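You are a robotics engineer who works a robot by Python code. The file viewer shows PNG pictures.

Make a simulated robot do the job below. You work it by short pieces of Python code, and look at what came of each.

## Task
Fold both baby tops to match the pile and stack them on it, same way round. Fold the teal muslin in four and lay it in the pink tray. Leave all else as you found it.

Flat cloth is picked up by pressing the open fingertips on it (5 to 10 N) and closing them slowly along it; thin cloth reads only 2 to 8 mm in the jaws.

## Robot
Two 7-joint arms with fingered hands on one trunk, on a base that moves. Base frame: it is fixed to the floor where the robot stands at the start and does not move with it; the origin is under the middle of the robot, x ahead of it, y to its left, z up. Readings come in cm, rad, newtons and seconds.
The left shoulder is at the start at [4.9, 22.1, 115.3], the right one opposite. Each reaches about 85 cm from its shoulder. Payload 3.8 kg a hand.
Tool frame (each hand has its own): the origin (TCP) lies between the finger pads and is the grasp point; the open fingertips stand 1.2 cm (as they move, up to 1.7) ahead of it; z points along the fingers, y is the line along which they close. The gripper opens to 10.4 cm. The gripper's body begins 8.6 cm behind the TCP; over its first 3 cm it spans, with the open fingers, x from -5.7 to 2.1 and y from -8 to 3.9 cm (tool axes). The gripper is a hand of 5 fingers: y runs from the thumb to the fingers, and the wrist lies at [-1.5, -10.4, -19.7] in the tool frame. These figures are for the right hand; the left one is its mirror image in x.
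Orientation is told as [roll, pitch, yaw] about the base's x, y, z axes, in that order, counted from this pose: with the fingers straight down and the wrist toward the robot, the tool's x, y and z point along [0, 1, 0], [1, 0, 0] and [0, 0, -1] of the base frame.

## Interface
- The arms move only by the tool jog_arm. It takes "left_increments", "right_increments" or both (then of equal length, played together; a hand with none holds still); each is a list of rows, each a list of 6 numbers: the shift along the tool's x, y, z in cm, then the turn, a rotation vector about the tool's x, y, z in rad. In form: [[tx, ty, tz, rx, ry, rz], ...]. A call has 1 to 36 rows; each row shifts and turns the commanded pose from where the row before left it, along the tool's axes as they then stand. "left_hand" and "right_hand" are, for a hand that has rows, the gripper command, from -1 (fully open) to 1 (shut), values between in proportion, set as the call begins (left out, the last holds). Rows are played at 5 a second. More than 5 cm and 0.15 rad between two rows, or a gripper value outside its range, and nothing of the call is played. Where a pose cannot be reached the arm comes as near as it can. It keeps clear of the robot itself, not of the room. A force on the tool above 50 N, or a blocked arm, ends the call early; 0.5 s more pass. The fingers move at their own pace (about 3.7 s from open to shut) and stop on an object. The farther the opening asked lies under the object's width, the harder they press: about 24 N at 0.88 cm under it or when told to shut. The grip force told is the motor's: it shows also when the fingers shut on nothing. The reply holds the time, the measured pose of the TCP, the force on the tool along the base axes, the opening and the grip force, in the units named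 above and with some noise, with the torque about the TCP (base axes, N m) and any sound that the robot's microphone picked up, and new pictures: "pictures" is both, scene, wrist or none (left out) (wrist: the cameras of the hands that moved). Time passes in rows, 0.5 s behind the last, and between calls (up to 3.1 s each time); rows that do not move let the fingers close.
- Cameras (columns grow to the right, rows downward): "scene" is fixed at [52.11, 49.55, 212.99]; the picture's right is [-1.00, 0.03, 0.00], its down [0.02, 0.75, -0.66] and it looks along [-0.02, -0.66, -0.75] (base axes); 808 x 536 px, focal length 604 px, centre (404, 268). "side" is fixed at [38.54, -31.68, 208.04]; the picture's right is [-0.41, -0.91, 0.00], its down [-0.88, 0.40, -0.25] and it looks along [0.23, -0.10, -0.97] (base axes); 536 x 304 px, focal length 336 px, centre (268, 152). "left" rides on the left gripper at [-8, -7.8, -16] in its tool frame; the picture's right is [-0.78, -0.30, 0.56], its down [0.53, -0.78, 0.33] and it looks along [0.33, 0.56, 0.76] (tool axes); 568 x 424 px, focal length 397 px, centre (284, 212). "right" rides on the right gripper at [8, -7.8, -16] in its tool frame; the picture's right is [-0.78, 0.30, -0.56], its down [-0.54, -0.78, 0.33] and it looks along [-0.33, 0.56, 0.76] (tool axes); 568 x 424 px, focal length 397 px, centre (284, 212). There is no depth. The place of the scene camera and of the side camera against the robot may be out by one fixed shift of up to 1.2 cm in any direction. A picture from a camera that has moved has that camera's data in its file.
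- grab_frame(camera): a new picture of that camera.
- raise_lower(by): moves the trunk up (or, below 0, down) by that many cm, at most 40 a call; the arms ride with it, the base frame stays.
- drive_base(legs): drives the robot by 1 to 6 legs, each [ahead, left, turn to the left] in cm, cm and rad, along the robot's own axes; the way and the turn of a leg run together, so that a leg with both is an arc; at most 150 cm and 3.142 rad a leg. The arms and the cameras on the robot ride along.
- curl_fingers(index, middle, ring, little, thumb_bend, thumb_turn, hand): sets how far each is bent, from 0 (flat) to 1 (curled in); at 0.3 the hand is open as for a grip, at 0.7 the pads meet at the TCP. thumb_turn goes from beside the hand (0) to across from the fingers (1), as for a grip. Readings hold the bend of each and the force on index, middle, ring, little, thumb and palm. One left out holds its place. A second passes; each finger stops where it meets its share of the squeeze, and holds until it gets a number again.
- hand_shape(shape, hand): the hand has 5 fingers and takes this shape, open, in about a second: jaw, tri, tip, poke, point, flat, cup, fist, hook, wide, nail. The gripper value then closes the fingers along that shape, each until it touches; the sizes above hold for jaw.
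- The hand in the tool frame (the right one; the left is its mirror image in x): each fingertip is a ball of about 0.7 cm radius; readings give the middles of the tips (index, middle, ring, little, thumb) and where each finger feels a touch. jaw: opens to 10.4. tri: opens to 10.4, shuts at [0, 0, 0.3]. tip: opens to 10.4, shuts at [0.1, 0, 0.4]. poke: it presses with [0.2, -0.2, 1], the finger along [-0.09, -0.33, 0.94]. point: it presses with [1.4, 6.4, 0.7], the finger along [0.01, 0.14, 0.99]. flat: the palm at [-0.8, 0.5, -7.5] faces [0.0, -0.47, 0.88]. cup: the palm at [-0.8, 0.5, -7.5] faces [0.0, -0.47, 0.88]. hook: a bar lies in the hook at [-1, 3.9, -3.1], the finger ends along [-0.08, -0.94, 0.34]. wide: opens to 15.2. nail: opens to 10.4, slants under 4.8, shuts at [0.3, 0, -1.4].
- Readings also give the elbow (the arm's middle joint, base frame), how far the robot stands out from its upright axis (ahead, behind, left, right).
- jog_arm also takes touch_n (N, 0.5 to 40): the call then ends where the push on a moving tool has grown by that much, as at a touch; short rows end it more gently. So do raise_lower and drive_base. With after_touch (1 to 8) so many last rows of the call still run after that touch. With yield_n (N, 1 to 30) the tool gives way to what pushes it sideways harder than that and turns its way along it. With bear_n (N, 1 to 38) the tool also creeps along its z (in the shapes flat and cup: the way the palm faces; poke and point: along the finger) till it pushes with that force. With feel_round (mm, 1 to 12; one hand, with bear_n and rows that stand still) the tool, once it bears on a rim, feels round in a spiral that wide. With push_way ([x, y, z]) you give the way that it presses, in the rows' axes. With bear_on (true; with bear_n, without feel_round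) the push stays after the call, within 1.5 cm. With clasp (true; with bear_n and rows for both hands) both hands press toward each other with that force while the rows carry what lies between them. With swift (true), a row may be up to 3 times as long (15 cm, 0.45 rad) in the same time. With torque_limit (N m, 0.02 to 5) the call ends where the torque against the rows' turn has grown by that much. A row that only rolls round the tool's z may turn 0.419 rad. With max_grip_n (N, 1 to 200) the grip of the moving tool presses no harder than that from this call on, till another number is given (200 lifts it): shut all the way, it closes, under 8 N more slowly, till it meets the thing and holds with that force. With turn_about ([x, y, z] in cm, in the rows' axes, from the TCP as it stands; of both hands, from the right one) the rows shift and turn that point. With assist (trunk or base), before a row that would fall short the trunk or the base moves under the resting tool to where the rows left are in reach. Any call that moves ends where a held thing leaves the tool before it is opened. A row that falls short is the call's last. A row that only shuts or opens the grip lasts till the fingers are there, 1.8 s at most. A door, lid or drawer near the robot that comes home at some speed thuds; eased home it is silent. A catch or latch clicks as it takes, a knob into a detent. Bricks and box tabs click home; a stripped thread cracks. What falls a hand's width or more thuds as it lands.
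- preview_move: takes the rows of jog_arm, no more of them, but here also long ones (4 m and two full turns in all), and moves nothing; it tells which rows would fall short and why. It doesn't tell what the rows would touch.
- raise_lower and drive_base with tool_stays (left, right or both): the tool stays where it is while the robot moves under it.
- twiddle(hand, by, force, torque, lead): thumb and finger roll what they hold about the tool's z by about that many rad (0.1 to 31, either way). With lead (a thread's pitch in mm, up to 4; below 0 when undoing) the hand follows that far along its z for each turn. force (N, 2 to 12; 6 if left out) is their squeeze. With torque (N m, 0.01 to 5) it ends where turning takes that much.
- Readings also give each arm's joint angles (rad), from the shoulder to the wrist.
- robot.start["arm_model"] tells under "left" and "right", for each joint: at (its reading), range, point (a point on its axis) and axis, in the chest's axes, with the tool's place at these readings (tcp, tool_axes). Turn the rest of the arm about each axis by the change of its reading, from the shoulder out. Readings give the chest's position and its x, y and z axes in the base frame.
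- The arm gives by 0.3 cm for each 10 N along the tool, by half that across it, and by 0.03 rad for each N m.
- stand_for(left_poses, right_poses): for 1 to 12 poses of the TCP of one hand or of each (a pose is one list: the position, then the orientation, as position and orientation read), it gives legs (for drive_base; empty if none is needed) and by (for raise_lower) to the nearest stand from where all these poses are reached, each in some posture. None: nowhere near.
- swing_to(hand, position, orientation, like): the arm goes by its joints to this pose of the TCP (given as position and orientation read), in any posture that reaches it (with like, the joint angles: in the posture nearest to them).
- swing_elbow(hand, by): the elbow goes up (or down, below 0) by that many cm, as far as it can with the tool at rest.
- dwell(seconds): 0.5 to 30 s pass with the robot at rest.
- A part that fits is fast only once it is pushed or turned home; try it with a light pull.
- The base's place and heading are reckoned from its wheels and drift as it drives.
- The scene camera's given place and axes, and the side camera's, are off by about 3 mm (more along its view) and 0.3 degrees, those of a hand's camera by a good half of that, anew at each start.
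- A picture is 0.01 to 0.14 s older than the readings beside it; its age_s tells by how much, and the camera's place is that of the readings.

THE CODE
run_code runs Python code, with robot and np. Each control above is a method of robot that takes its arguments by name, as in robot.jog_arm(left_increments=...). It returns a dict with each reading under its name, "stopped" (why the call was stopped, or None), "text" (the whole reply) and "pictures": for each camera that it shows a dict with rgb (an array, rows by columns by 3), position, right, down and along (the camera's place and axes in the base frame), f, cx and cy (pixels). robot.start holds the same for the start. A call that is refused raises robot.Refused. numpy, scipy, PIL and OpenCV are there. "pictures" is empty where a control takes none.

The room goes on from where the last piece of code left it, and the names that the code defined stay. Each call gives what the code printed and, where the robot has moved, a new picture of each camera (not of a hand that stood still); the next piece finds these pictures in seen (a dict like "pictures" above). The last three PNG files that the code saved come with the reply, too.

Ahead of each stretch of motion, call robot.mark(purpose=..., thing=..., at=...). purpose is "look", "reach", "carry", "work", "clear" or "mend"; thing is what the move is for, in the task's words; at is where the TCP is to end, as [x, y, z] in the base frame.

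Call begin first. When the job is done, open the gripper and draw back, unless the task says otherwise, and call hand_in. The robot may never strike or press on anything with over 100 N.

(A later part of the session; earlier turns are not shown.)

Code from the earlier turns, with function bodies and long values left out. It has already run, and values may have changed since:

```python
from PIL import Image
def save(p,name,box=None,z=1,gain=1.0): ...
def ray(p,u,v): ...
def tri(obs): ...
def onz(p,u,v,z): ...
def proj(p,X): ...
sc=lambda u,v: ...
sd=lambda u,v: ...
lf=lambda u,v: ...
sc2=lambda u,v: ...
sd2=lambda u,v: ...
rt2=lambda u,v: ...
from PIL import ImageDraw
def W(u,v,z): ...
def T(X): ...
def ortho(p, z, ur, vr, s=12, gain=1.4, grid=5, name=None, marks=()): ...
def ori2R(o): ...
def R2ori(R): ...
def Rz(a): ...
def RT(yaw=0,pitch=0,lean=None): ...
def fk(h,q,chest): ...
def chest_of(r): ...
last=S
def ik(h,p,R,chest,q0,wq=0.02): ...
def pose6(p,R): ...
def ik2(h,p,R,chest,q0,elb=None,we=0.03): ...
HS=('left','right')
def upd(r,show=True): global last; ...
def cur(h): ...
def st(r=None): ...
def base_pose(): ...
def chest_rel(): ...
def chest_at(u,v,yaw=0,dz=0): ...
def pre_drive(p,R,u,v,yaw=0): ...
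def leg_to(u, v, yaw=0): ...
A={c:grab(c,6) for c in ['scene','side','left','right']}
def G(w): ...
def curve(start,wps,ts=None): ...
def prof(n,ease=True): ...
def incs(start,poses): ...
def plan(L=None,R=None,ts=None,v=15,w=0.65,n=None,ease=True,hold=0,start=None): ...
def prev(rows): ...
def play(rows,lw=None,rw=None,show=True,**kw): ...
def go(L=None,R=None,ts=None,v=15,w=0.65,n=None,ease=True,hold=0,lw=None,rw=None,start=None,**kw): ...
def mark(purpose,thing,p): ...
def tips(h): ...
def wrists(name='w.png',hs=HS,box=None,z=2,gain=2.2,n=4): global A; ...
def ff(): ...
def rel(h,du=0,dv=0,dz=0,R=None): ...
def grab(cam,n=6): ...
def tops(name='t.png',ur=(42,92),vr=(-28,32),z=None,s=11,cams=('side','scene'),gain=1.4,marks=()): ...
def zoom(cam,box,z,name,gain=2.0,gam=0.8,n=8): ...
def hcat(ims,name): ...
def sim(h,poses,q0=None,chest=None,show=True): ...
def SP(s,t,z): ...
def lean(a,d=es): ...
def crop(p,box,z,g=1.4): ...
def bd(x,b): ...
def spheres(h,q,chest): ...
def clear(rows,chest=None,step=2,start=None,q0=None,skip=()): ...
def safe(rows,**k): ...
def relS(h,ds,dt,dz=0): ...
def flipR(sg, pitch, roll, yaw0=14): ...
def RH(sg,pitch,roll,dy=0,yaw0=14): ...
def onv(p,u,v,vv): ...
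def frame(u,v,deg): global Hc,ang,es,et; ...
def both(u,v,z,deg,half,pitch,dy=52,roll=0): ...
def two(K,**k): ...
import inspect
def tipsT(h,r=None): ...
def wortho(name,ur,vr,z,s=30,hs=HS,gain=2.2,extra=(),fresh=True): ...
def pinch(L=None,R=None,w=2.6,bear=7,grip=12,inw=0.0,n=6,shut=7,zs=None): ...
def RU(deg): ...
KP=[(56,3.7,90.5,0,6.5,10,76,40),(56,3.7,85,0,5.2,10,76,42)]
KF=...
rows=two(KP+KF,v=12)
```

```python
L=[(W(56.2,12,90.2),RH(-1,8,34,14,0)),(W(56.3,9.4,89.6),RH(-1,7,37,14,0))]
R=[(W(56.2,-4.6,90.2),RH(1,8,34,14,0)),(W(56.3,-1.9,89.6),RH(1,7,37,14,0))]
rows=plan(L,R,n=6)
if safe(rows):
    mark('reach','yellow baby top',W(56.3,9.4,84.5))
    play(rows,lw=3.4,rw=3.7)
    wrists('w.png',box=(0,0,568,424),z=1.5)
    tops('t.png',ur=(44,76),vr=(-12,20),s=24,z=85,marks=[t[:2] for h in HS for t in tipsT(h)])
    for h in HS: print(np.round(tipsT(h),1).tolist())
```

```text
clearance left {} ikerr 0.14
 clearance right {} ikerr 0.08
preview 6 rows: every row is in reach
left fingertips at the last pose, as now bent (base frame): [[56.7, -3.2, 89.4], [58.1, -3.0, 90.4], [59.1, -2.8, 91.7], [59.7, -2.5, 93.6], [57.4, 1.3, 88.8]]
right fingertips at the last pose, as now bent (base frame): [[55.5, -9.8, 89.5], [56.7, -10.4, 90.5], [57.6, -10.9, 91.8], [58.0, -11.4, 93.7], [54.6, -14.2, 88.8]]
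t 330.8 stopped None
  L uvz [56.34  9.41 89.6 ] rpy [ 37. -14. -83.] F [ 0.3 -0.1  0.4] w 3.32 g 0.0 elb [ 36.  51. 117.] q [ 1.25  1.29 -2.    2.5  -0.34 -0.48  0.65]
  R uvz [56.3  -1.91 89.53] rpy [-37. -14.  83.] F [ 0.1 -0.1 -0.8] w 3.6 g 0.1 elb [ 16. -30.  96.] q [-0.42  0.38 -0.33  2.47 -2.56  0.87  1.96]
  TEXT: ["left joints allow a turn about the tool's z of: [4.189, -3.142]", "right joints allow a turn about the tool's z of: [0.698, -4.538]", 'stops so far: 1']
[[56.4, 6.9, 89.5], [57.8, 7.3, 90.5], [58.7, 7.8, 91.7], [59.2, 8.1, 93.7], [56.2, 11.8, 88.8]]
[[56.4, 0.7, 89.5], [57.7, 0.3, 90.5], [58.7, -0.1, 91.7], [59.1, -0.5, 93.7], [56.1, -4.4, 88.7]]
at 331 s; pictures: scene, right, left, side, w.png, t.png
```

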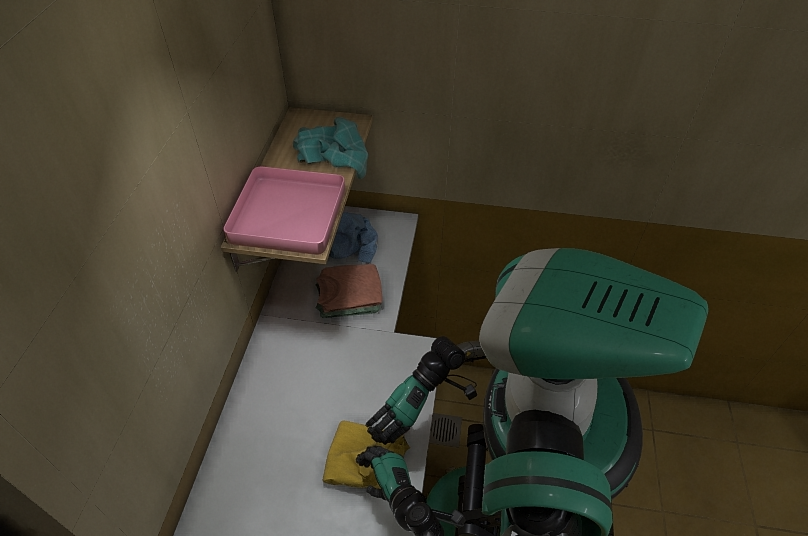

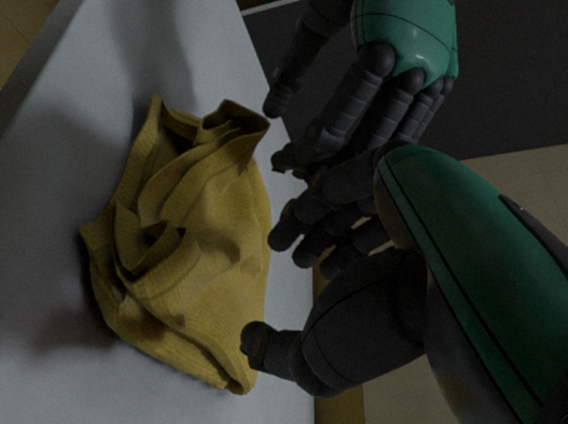

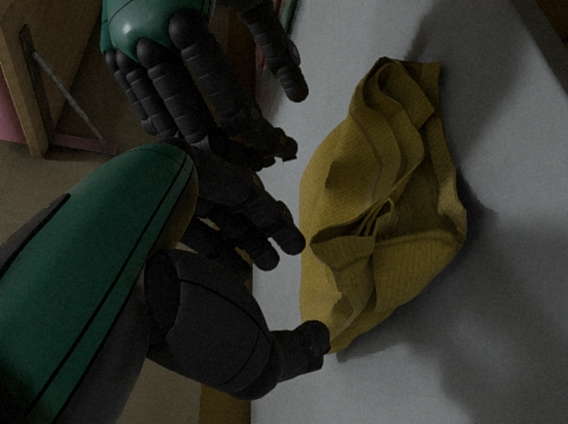

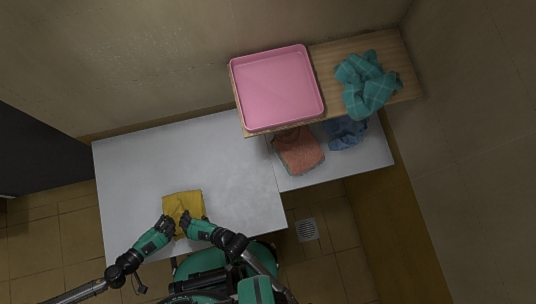

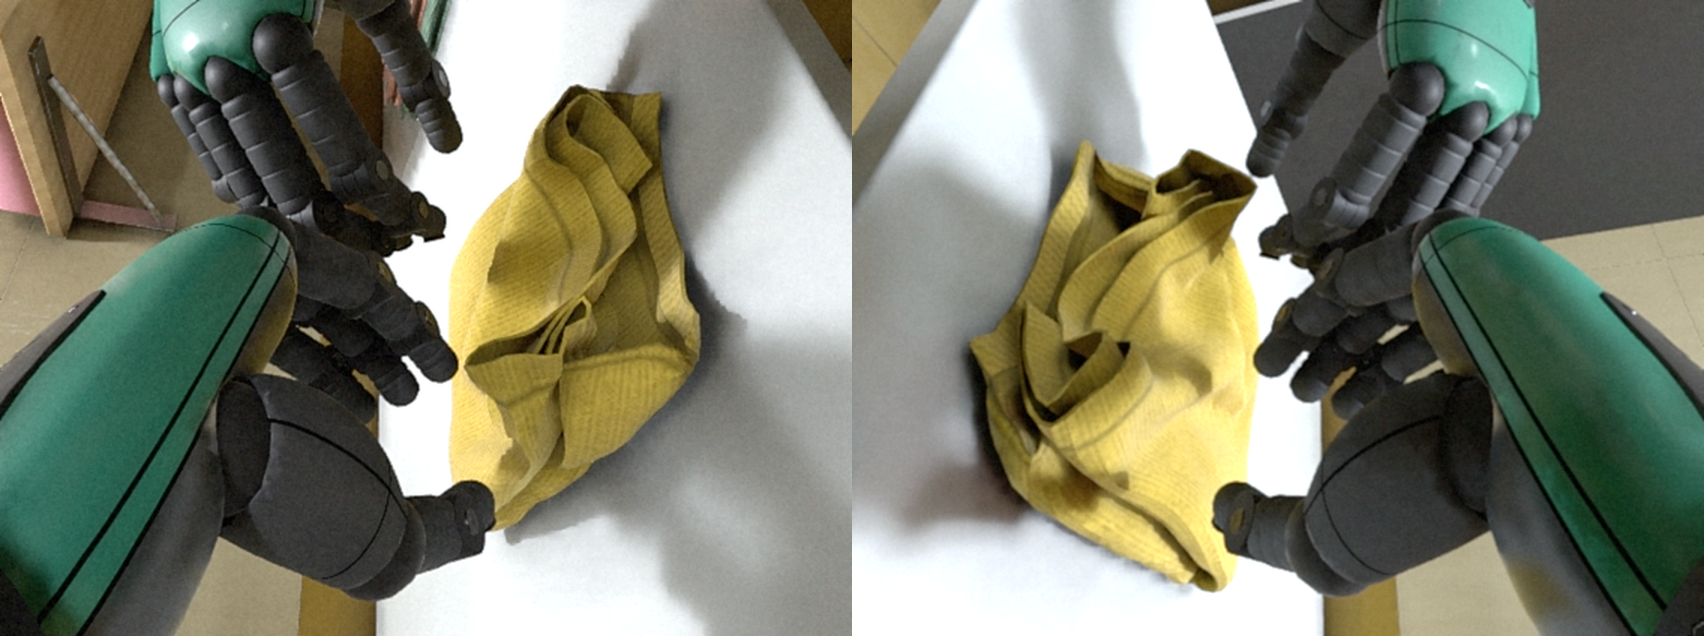

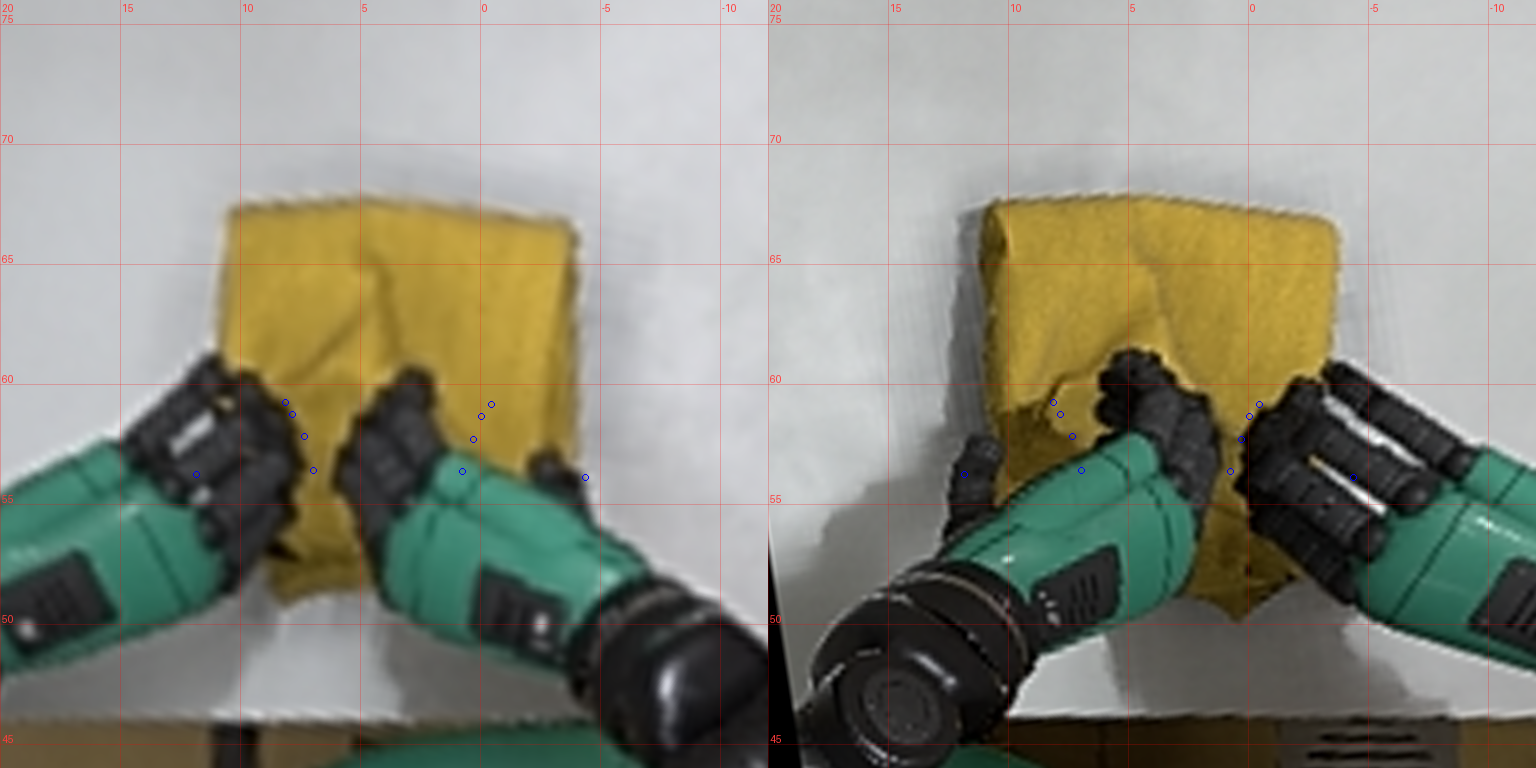

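```python
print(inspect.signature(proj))
def overlay(name,pts,hs=HS,z=1.6,gain=2.2,box=(0,0,568,424)):
    ims=[]
    for h in hs:
        p=A[h]
        im=Image.fromarray((255*np.clip(p['rgb']*gain/255,0,1)**0.8).astype(np.uint8)).crop(box);im=im.resize((int(im.width*z),int(im.height*z)),Image.LANCZOS)
        d=ImageDraw.Draw(im)
        for X,c in pts[h]:
            Y=np.array(X)-np.array(p['position']);w=Y@p['along']
            x=(p['cx']+p['f']*(Y@p['right'])/w-box[0])*z;y=(p['cy']+p['f']*(Y@p['down'])/w-box[1])*z;r_=p['f']*0.7/w*z
            d.ellipse([x-r_,y-r_,x+r_,y+r_],outline=c,width=2)
        ims.append(im)
    hcat(ims,name)
pts={}
for h in HS:
    t=tipsT(h);pts[h]=[(W(t[4][0],t[4][1],z_),(255,0,0)) for z_ in (83.6,85.5,87.2)]+[(W(t[k][0],t[k][1],87),(0,0,255)) for k in (0,1)]
overlay('w.png',pts)
wortho('y.png',(46,66),(-8,16),83.8,s=34,fresh=False)
```

```text
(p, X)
at 331 s; pictures: w.png, y.png
```

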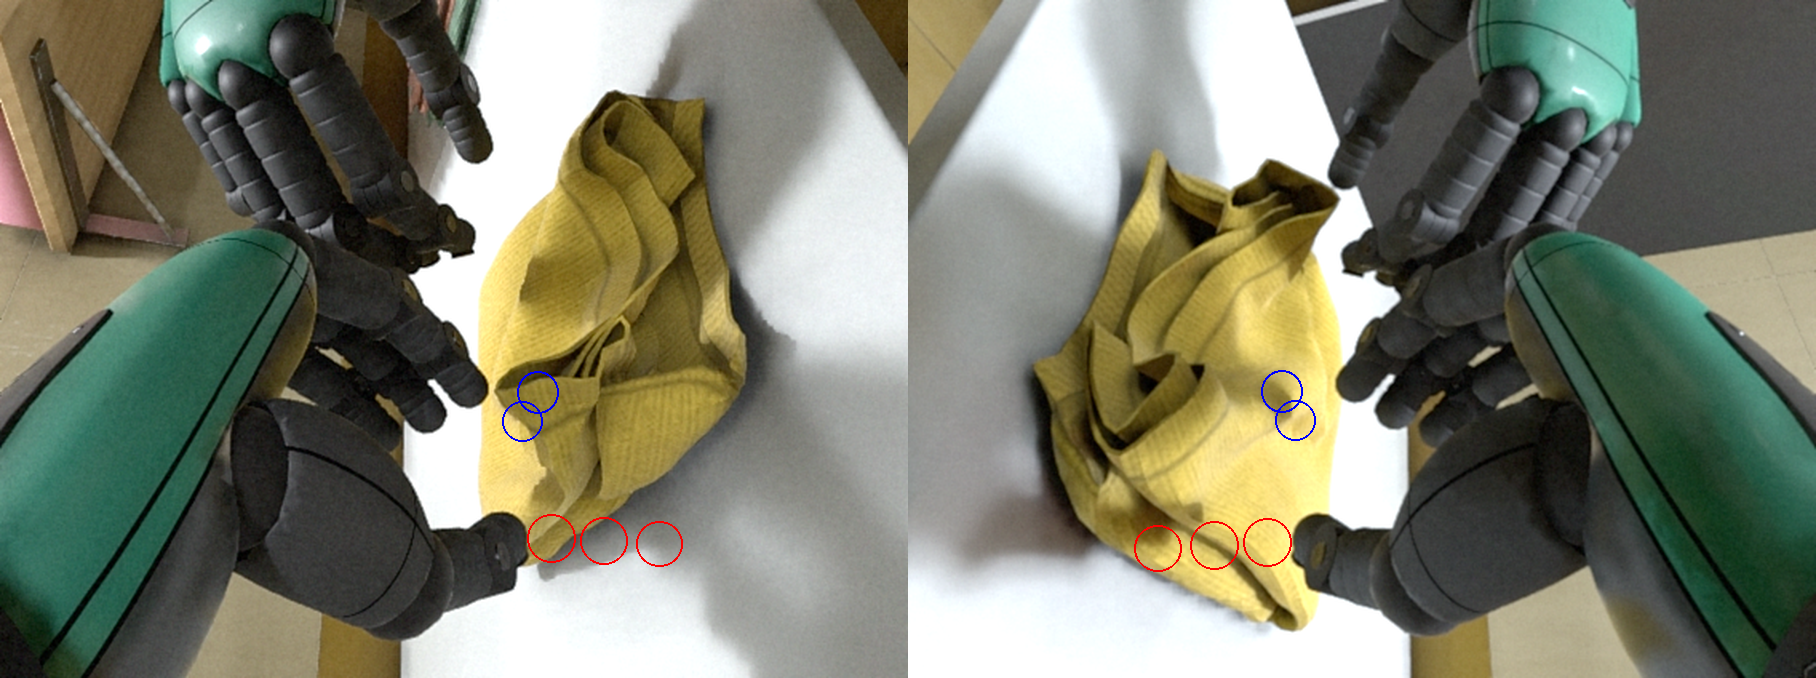

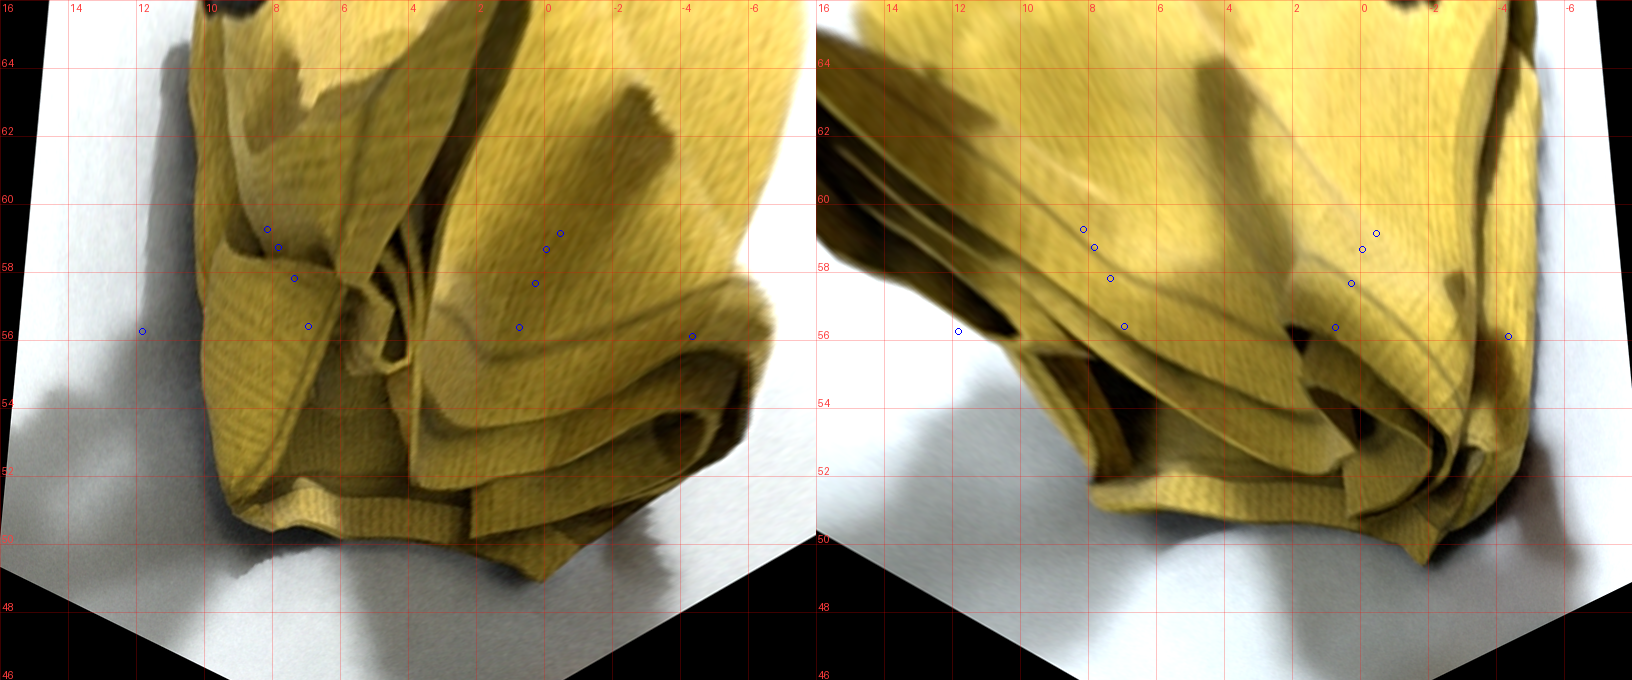

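```python
RLp,RRp=RH(-1,7,41,14,0),RH(1,7,41,14,0)
rows=plan([(W(56.6,9.1,88),RH(-1,7,39,14,0)),(W(56.7,9.0,85.8),RLp)],[(W(56.5,-3.5,88.3),RH(1,7,39,14,0)),(W(56.5,-3.6,85.8),RRp)],n=6)
if safe(rows):
    play(rows,show=False,lw=3.4,rw=3.6)
    rows=plan([(W(56.7,9.0,84.5),RLp)],[(W(56.5,-3.6,84.5),RRp)],n=4,hold=3)
    play(rows,bear_n=5,show=False)
    print('contact',[(T(cur(h)[0]),last[h+'_wrist_force']) for h in HS])
    rr={h:[[0,(0.7/3 if 1<=i<=3 else 0),0,0,0,0] for i in range(8)] for h in HS}
    play(rr,bear_n=5,max_grip_n=14,lw=0,rw=0)
    print(last['left_fingertips'],last['right_fingertips'])
    wrists('w.png',box=(0,0,568,424),z=1.5)
    tops('t.png',ur=(44,76),vr=(-12,20),s=24,z=85)
```

```text
clearance left {} ikerr 0.0
 clearance right {} ikerr 0.0
preview 6 rows: every row is in reach
left fingertips at the last pose, as now bent (base frame): [[57.0, -3.8, 85.7], [58.3, -3.7, 86.8], [59.2, -3.4, 88.1], [59.7, -3.1, 90.0], [57.7, 1.0, 84.9]]
right fingertips at the last pose, as now bent (base frame): [[55.5, -11.2, 85.9], [56.6, -11.8, 86.9], [57.5, -12.3, 88.3], [57.7, -12.7, 90.3], [54.4, -16.1, 85.0]]
contact [(array([57.04,  8.9 , 84.34]), [-1.0, 0.4, 7.3]), (array([57.03, -3.51, 84.17]), [-0.9, -0.3, 3.6])]
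t 337.9 stopped None
  L uvz [57.27  8.24 84.37] rpy [ 41. -15. -84.] F [0.  1.  5.8] w 0.0 g 14.1 elb [ 38.  49. 113.] q [ 1.01  1.15 -1.91  2.32 -0.72 -0.53  0.87]
  R uvz [57.34 -2.85 84.12] rpy [-41. -14.  84.] F [-1.1 -1.4  5.2] w 0.0 g 13.6 elb [ 15. -32.  97.] q [-0.44  0.44 -0.34  2.29 -2.44  0.61  1.77]
  TEXT: ["left joints allow a turn about the tool's z of: [4.014, -3.665]", "right joints allow a turn about the tool's z of: [0.873, -4.189]", 'stops so far: 1']
[[-0.56, 1.71, 0.32], [1.32, 0.14, 0.49], [2.72, 0.23, 0.01], [4.33, 0.33, -1.13], [-0.27, -0.42, 0.33]] [[0.61, 1.39, 0.43], [-1.28, 0.18, 0.51], [-2.76, 0.14, -0.01], [-4.32, 0.15, -1.18], [0.14, -0.38, 0.26]]
at 340 s; pictures: scene, right, left, side, w.png, t.png
```

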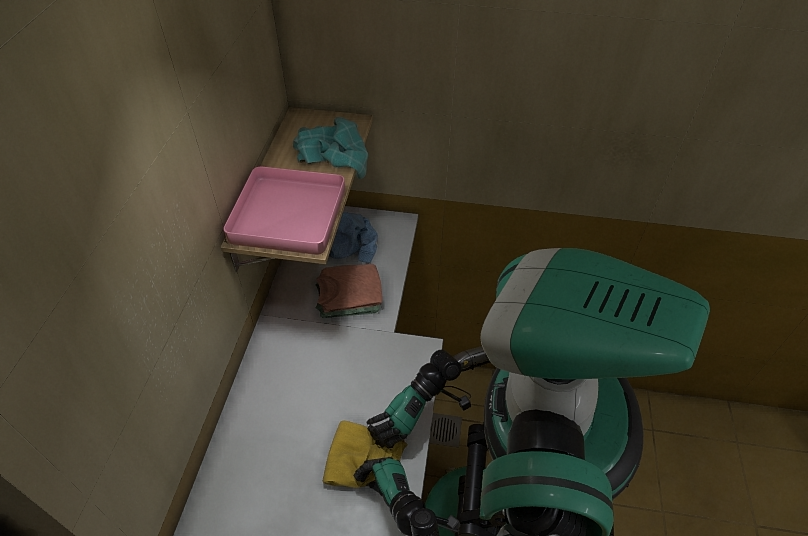

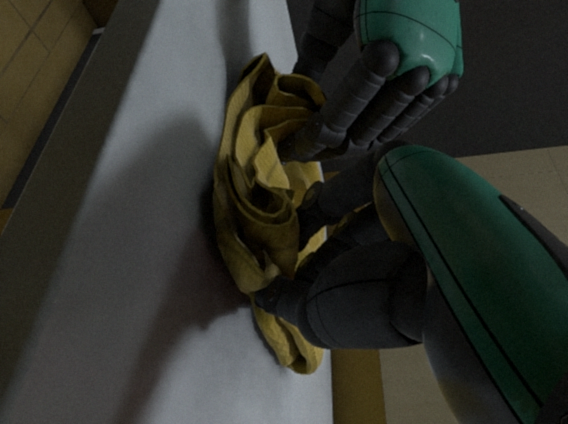

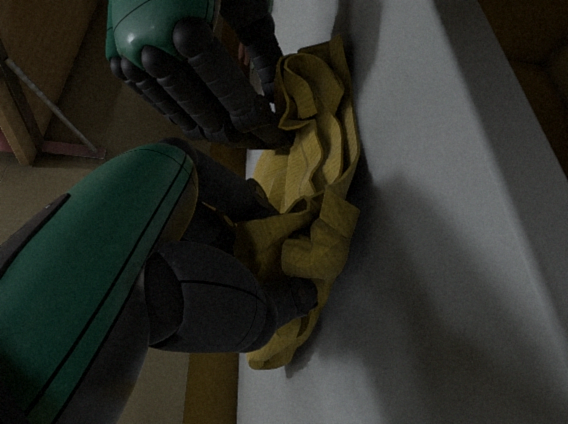

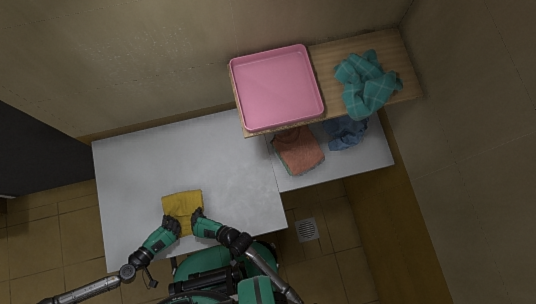

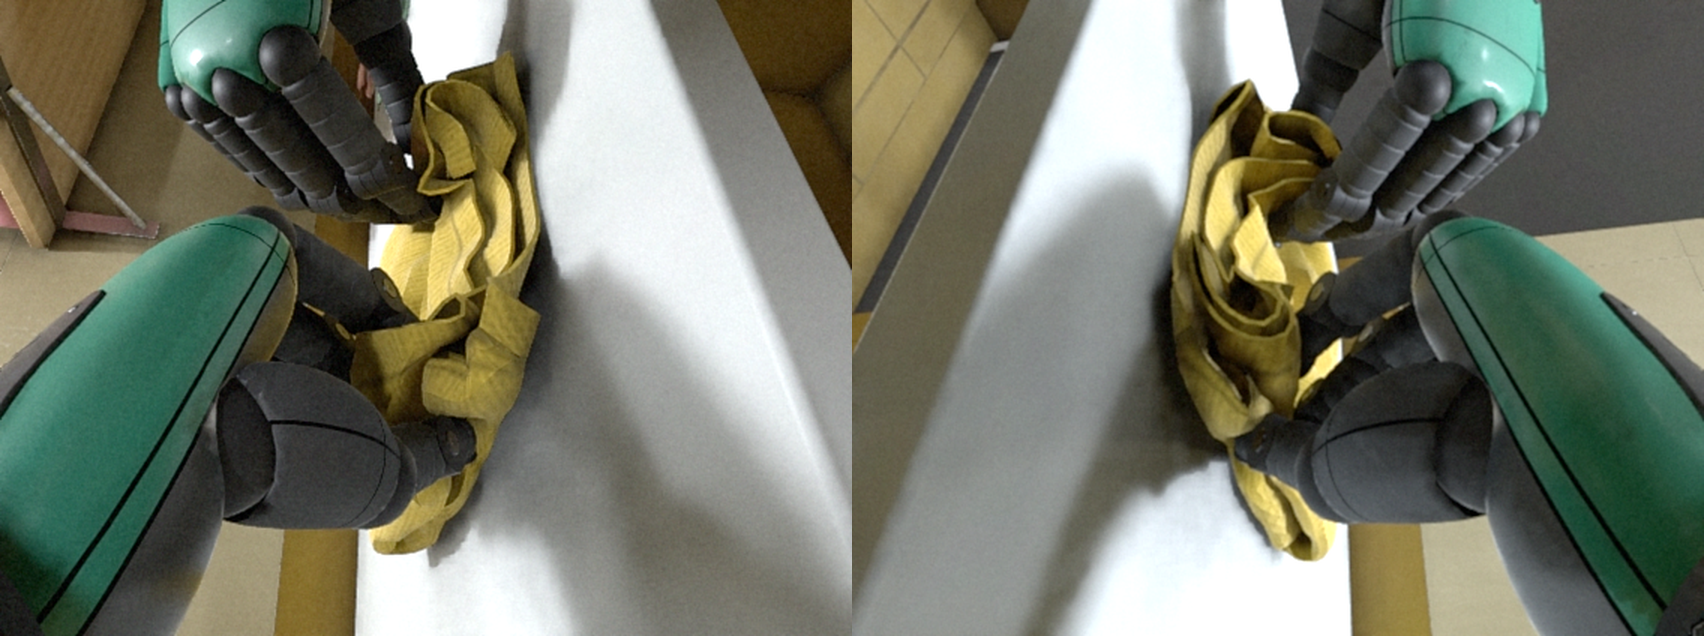

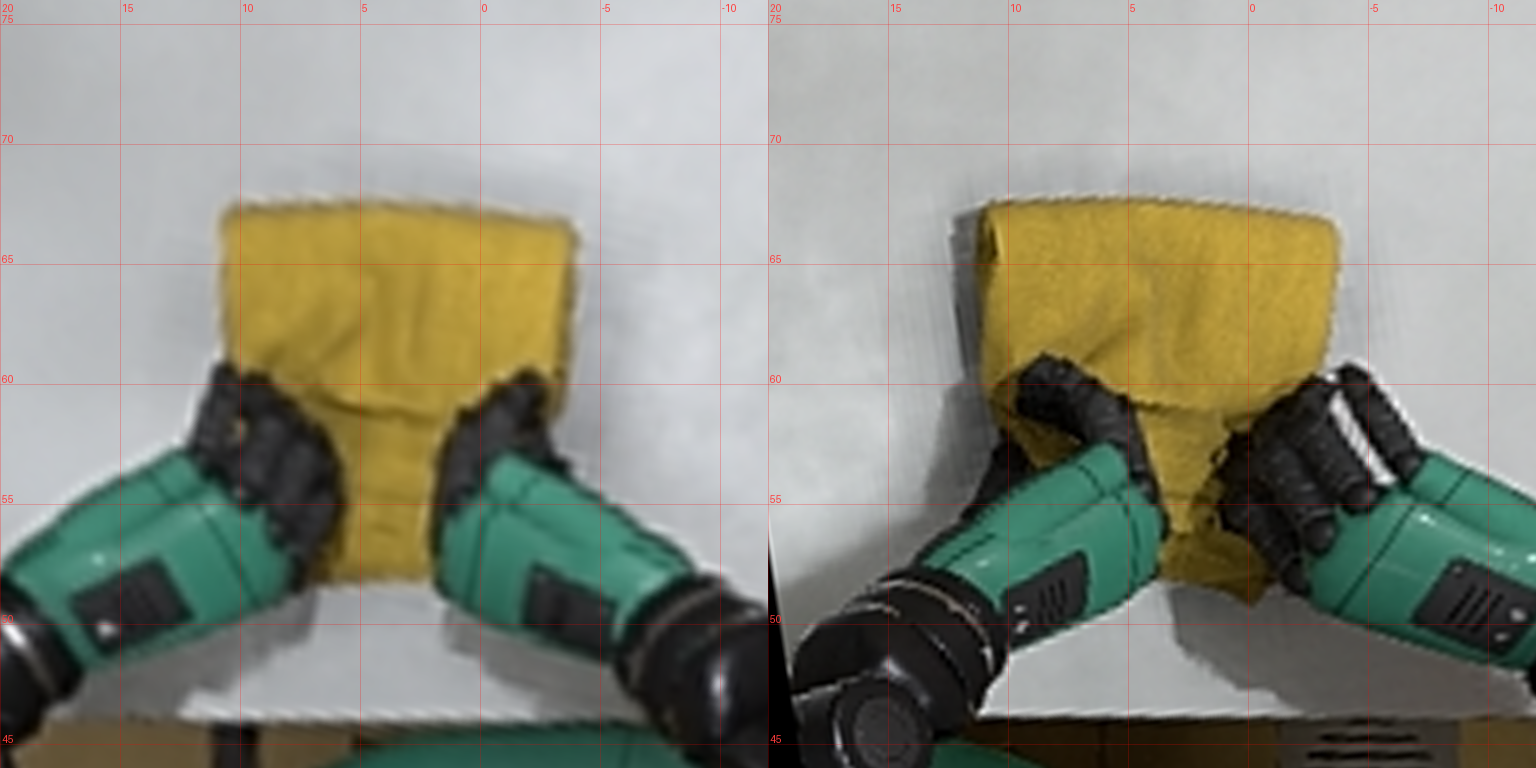

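```python
rows=two([(57.5,2.8,87.5,0,5.5,8,76,35),(57.5,3.0,92,0,5.4,9,76,15)],v=8)
if safe(rows):
    mark('work','yellow baby top',W(63.5,8.7,88.3))
    play(rows)
    print(last['left_fingertips'],last['right_fingertips'])
    wrists('w.png',box=(0,0,568,424),z=1.5)
    tops('t.png',ur=(44,76),vr=(-12,20),s=24,z=85)
```

```text
clearance left {'table': (np.float64(3.0), 'thumb', 0)} ikerr 0.0
 clearance right {'table': (np.float64(2.8), 'thumb', 0)} ikerr 0.0
preview 8 rows: every row is in reach
left fingertips at the last pose, as now bent (base frame): [[57.7, -3.8, 91.6], [59.5, -2.3, 91.7], [60.8, -2.1, 92.5], [62.0, -1.9, 94.0], [58.0, -1.8, 91.3]]
right fingertips at the last pose, as now bent (base frame): [[56.3, -11.2, 91.5], [57.6, -13.0, 91.6], [58.7, -13.8, 92.5], [59.7, -14.4, 94.0], [56.1, -13.0, 91.3]]
t 343.5 stopped None
  L uvz [57.55  8.4  91.76] rpy [ 15. -12. -79.] F [ 0.2 -0.2  0. ] w 0.0 g 14.1 elb [ 41.  50. 123.] q [ 1.84  1.15 -2.29  2.41  0.68 -0.32  0.31]
  R uvz [57.62 -2.37 91.73] rpy [-15. -12.  79.] F [ 0.1 -0.1 -0.7] w 0.0 g 14.5 elb [ 25. -28.  94.] q [-0.08  0.3  -0.27  2.38 -2.35  1.37  2.27]
  TEXT: ["left joints allow a turn about the tool's z of: [0.175, -0.349]", "right joints allow a turn about the tool's z of: [0.524, -5.061]", 'stops so far: 1']
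[[-0.56, 1.71, 0.32], [1.23, 0.04, 0.45], [2.72, 0.23, 0.01], [4.33, 0.33, -1.13], [-0.17, -0.34, 0.27]] [[0.61, 1.39, 0.43], [-1.36, 0.09, 0.56], [-2.76, 0.14, -0.01], [-4.32, 0.15, -1.18], [0.27, -0.24, 0.25]]
at 344 s; pictures: scene, right, left, side, w.png, t.png
```

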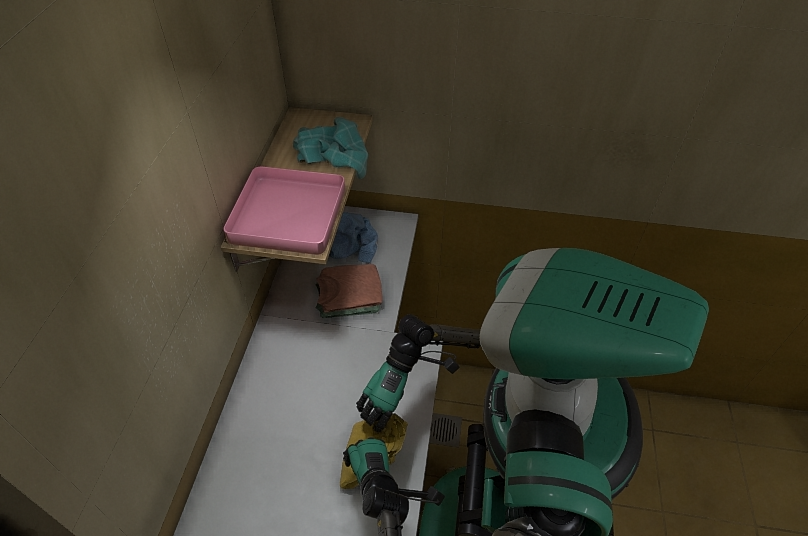

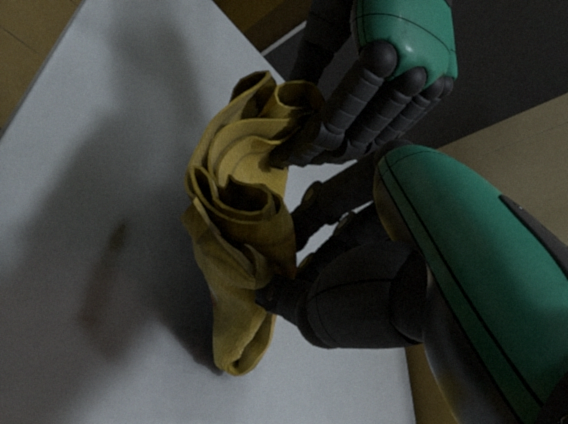

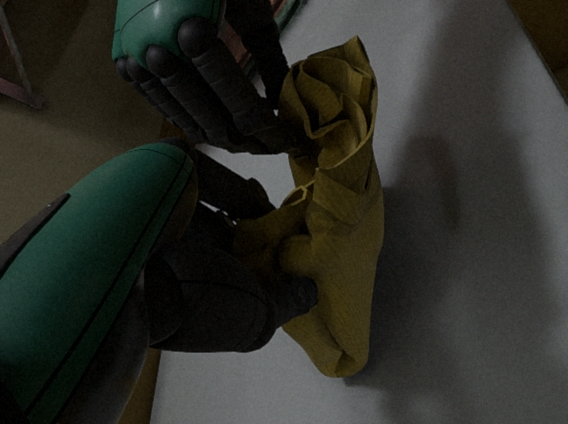

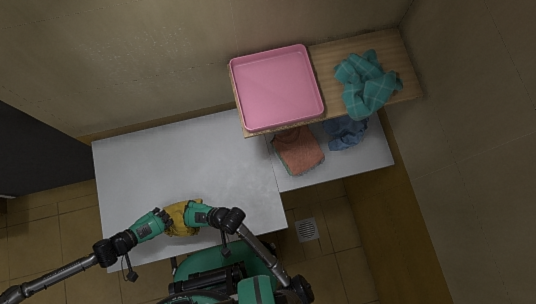

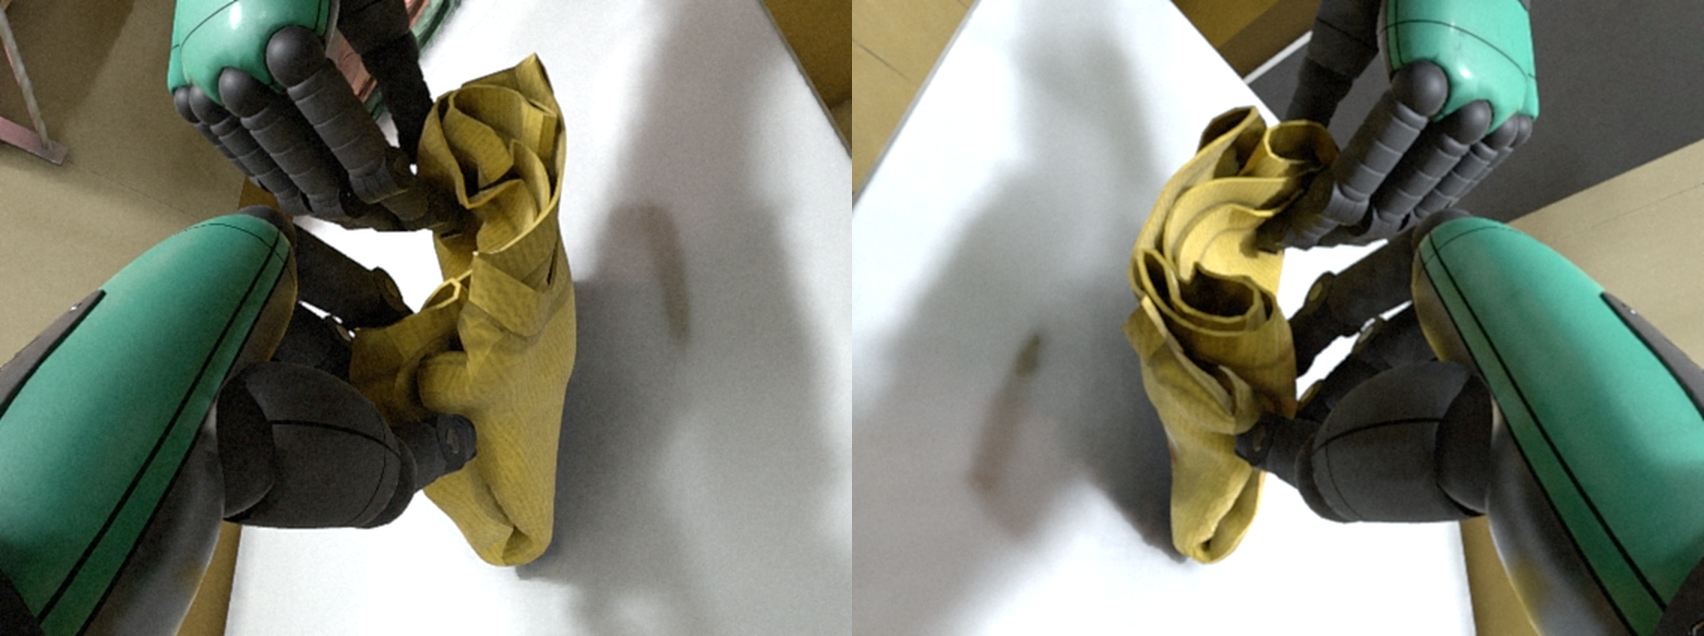

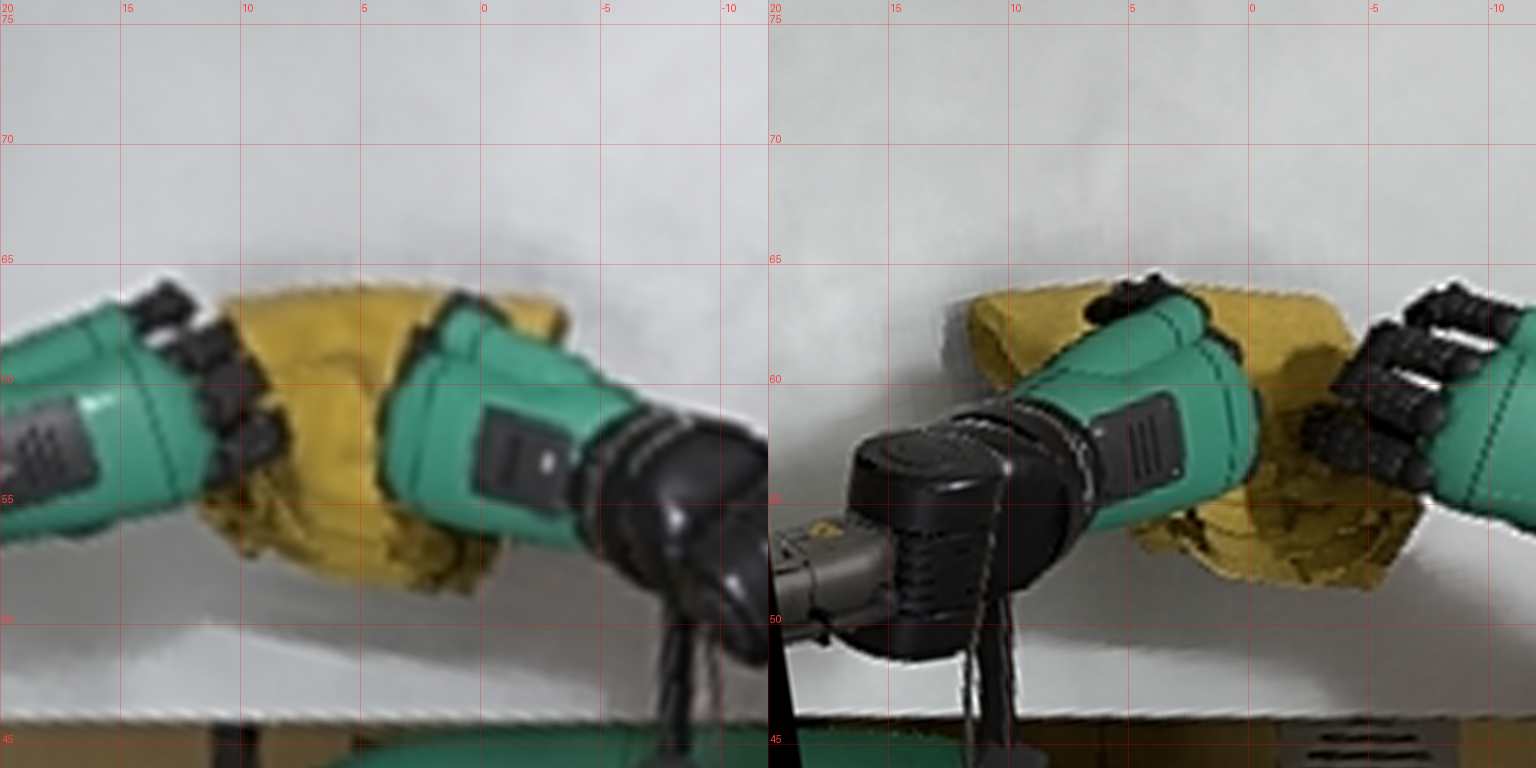

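```python
rows=two([(56.3,3.2,95.5,0,5.3,9,76,-10),(55.5,3.3,95.8,0,5.3,9,76,-36)],v=8,w=0.5)
if safe(rows):
    play(rows)
    print(last['left_fingertips'],last['right_fingertips'])
    wrists('w.png',box=(0,0,568,424),z=1.5)
    tops('t.png',ur=(44,76),vr=(-12,20),s=24,z=85)
```

```text
clearance left {} ikerr 0.0
 clearance right {} ikerr 0.0
preview 13 rows: every row is in reach
left fingertips at the last pose, as now bent (base frame): [[55.6, -3.2, 95.8], [56.9, -1.6, 94.7], [58.4, -1.5, 94.3], [60.4, -1.4, 94.3], [55.8, -1.3, 95.7]]
right fingertips at the last pose, as now bent (base frame): [[54.2, -10.4, 95.8], [55.0, -12.2, 94.7], [56.3, -12.9, 94.2], [58.1, -13.7, 94.3], [53.8, -12.1, 95.7]]
t 347.1 stopped None
  L uvz [55.6   8.59 95.79] rpy [-35.   1. -74.] F [ 0.  -0.2  0.1] w 0.0 g 13.8 elb [ 46.  46. 123.] q [ 1.76  0.96 -2.01  1.96  2.4  -0.88 -0.55]
  R uvz [55.51 -1.95 95.78] rpy [35.  1. 73.] F [-0.2  0.1 -0.6] w 0.0 g 13.8 elb [ 39. -30.  97.] q [ 0.45  0.38 -0.4   1.94 -1.74  1.77  2.97]
  TEXT: ["left joints allow a turn about the tool's z of: [2.618, -3.665]", "right joints allow a turn about the tool's z of: [0.0, -5.934]", 'stops so far: 1']
[[-0.67, 1.45, 0.43], [1.23, 0.04, 0.45], [2.72, 0.23, 0.01], [4.33, 0.33, -1.13], [-0.17, -0.34, 0.27]] [[0.61, 1.39, 0.43], [-1.36, 0.09, 0.56], [-2.76, 0.14, -0.01], [-4.32, 0.15, -1.18], [0.27, -0.24, 0.25]]
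at 349 s; pictures: scene, right, left, side, w.png, t.png
```

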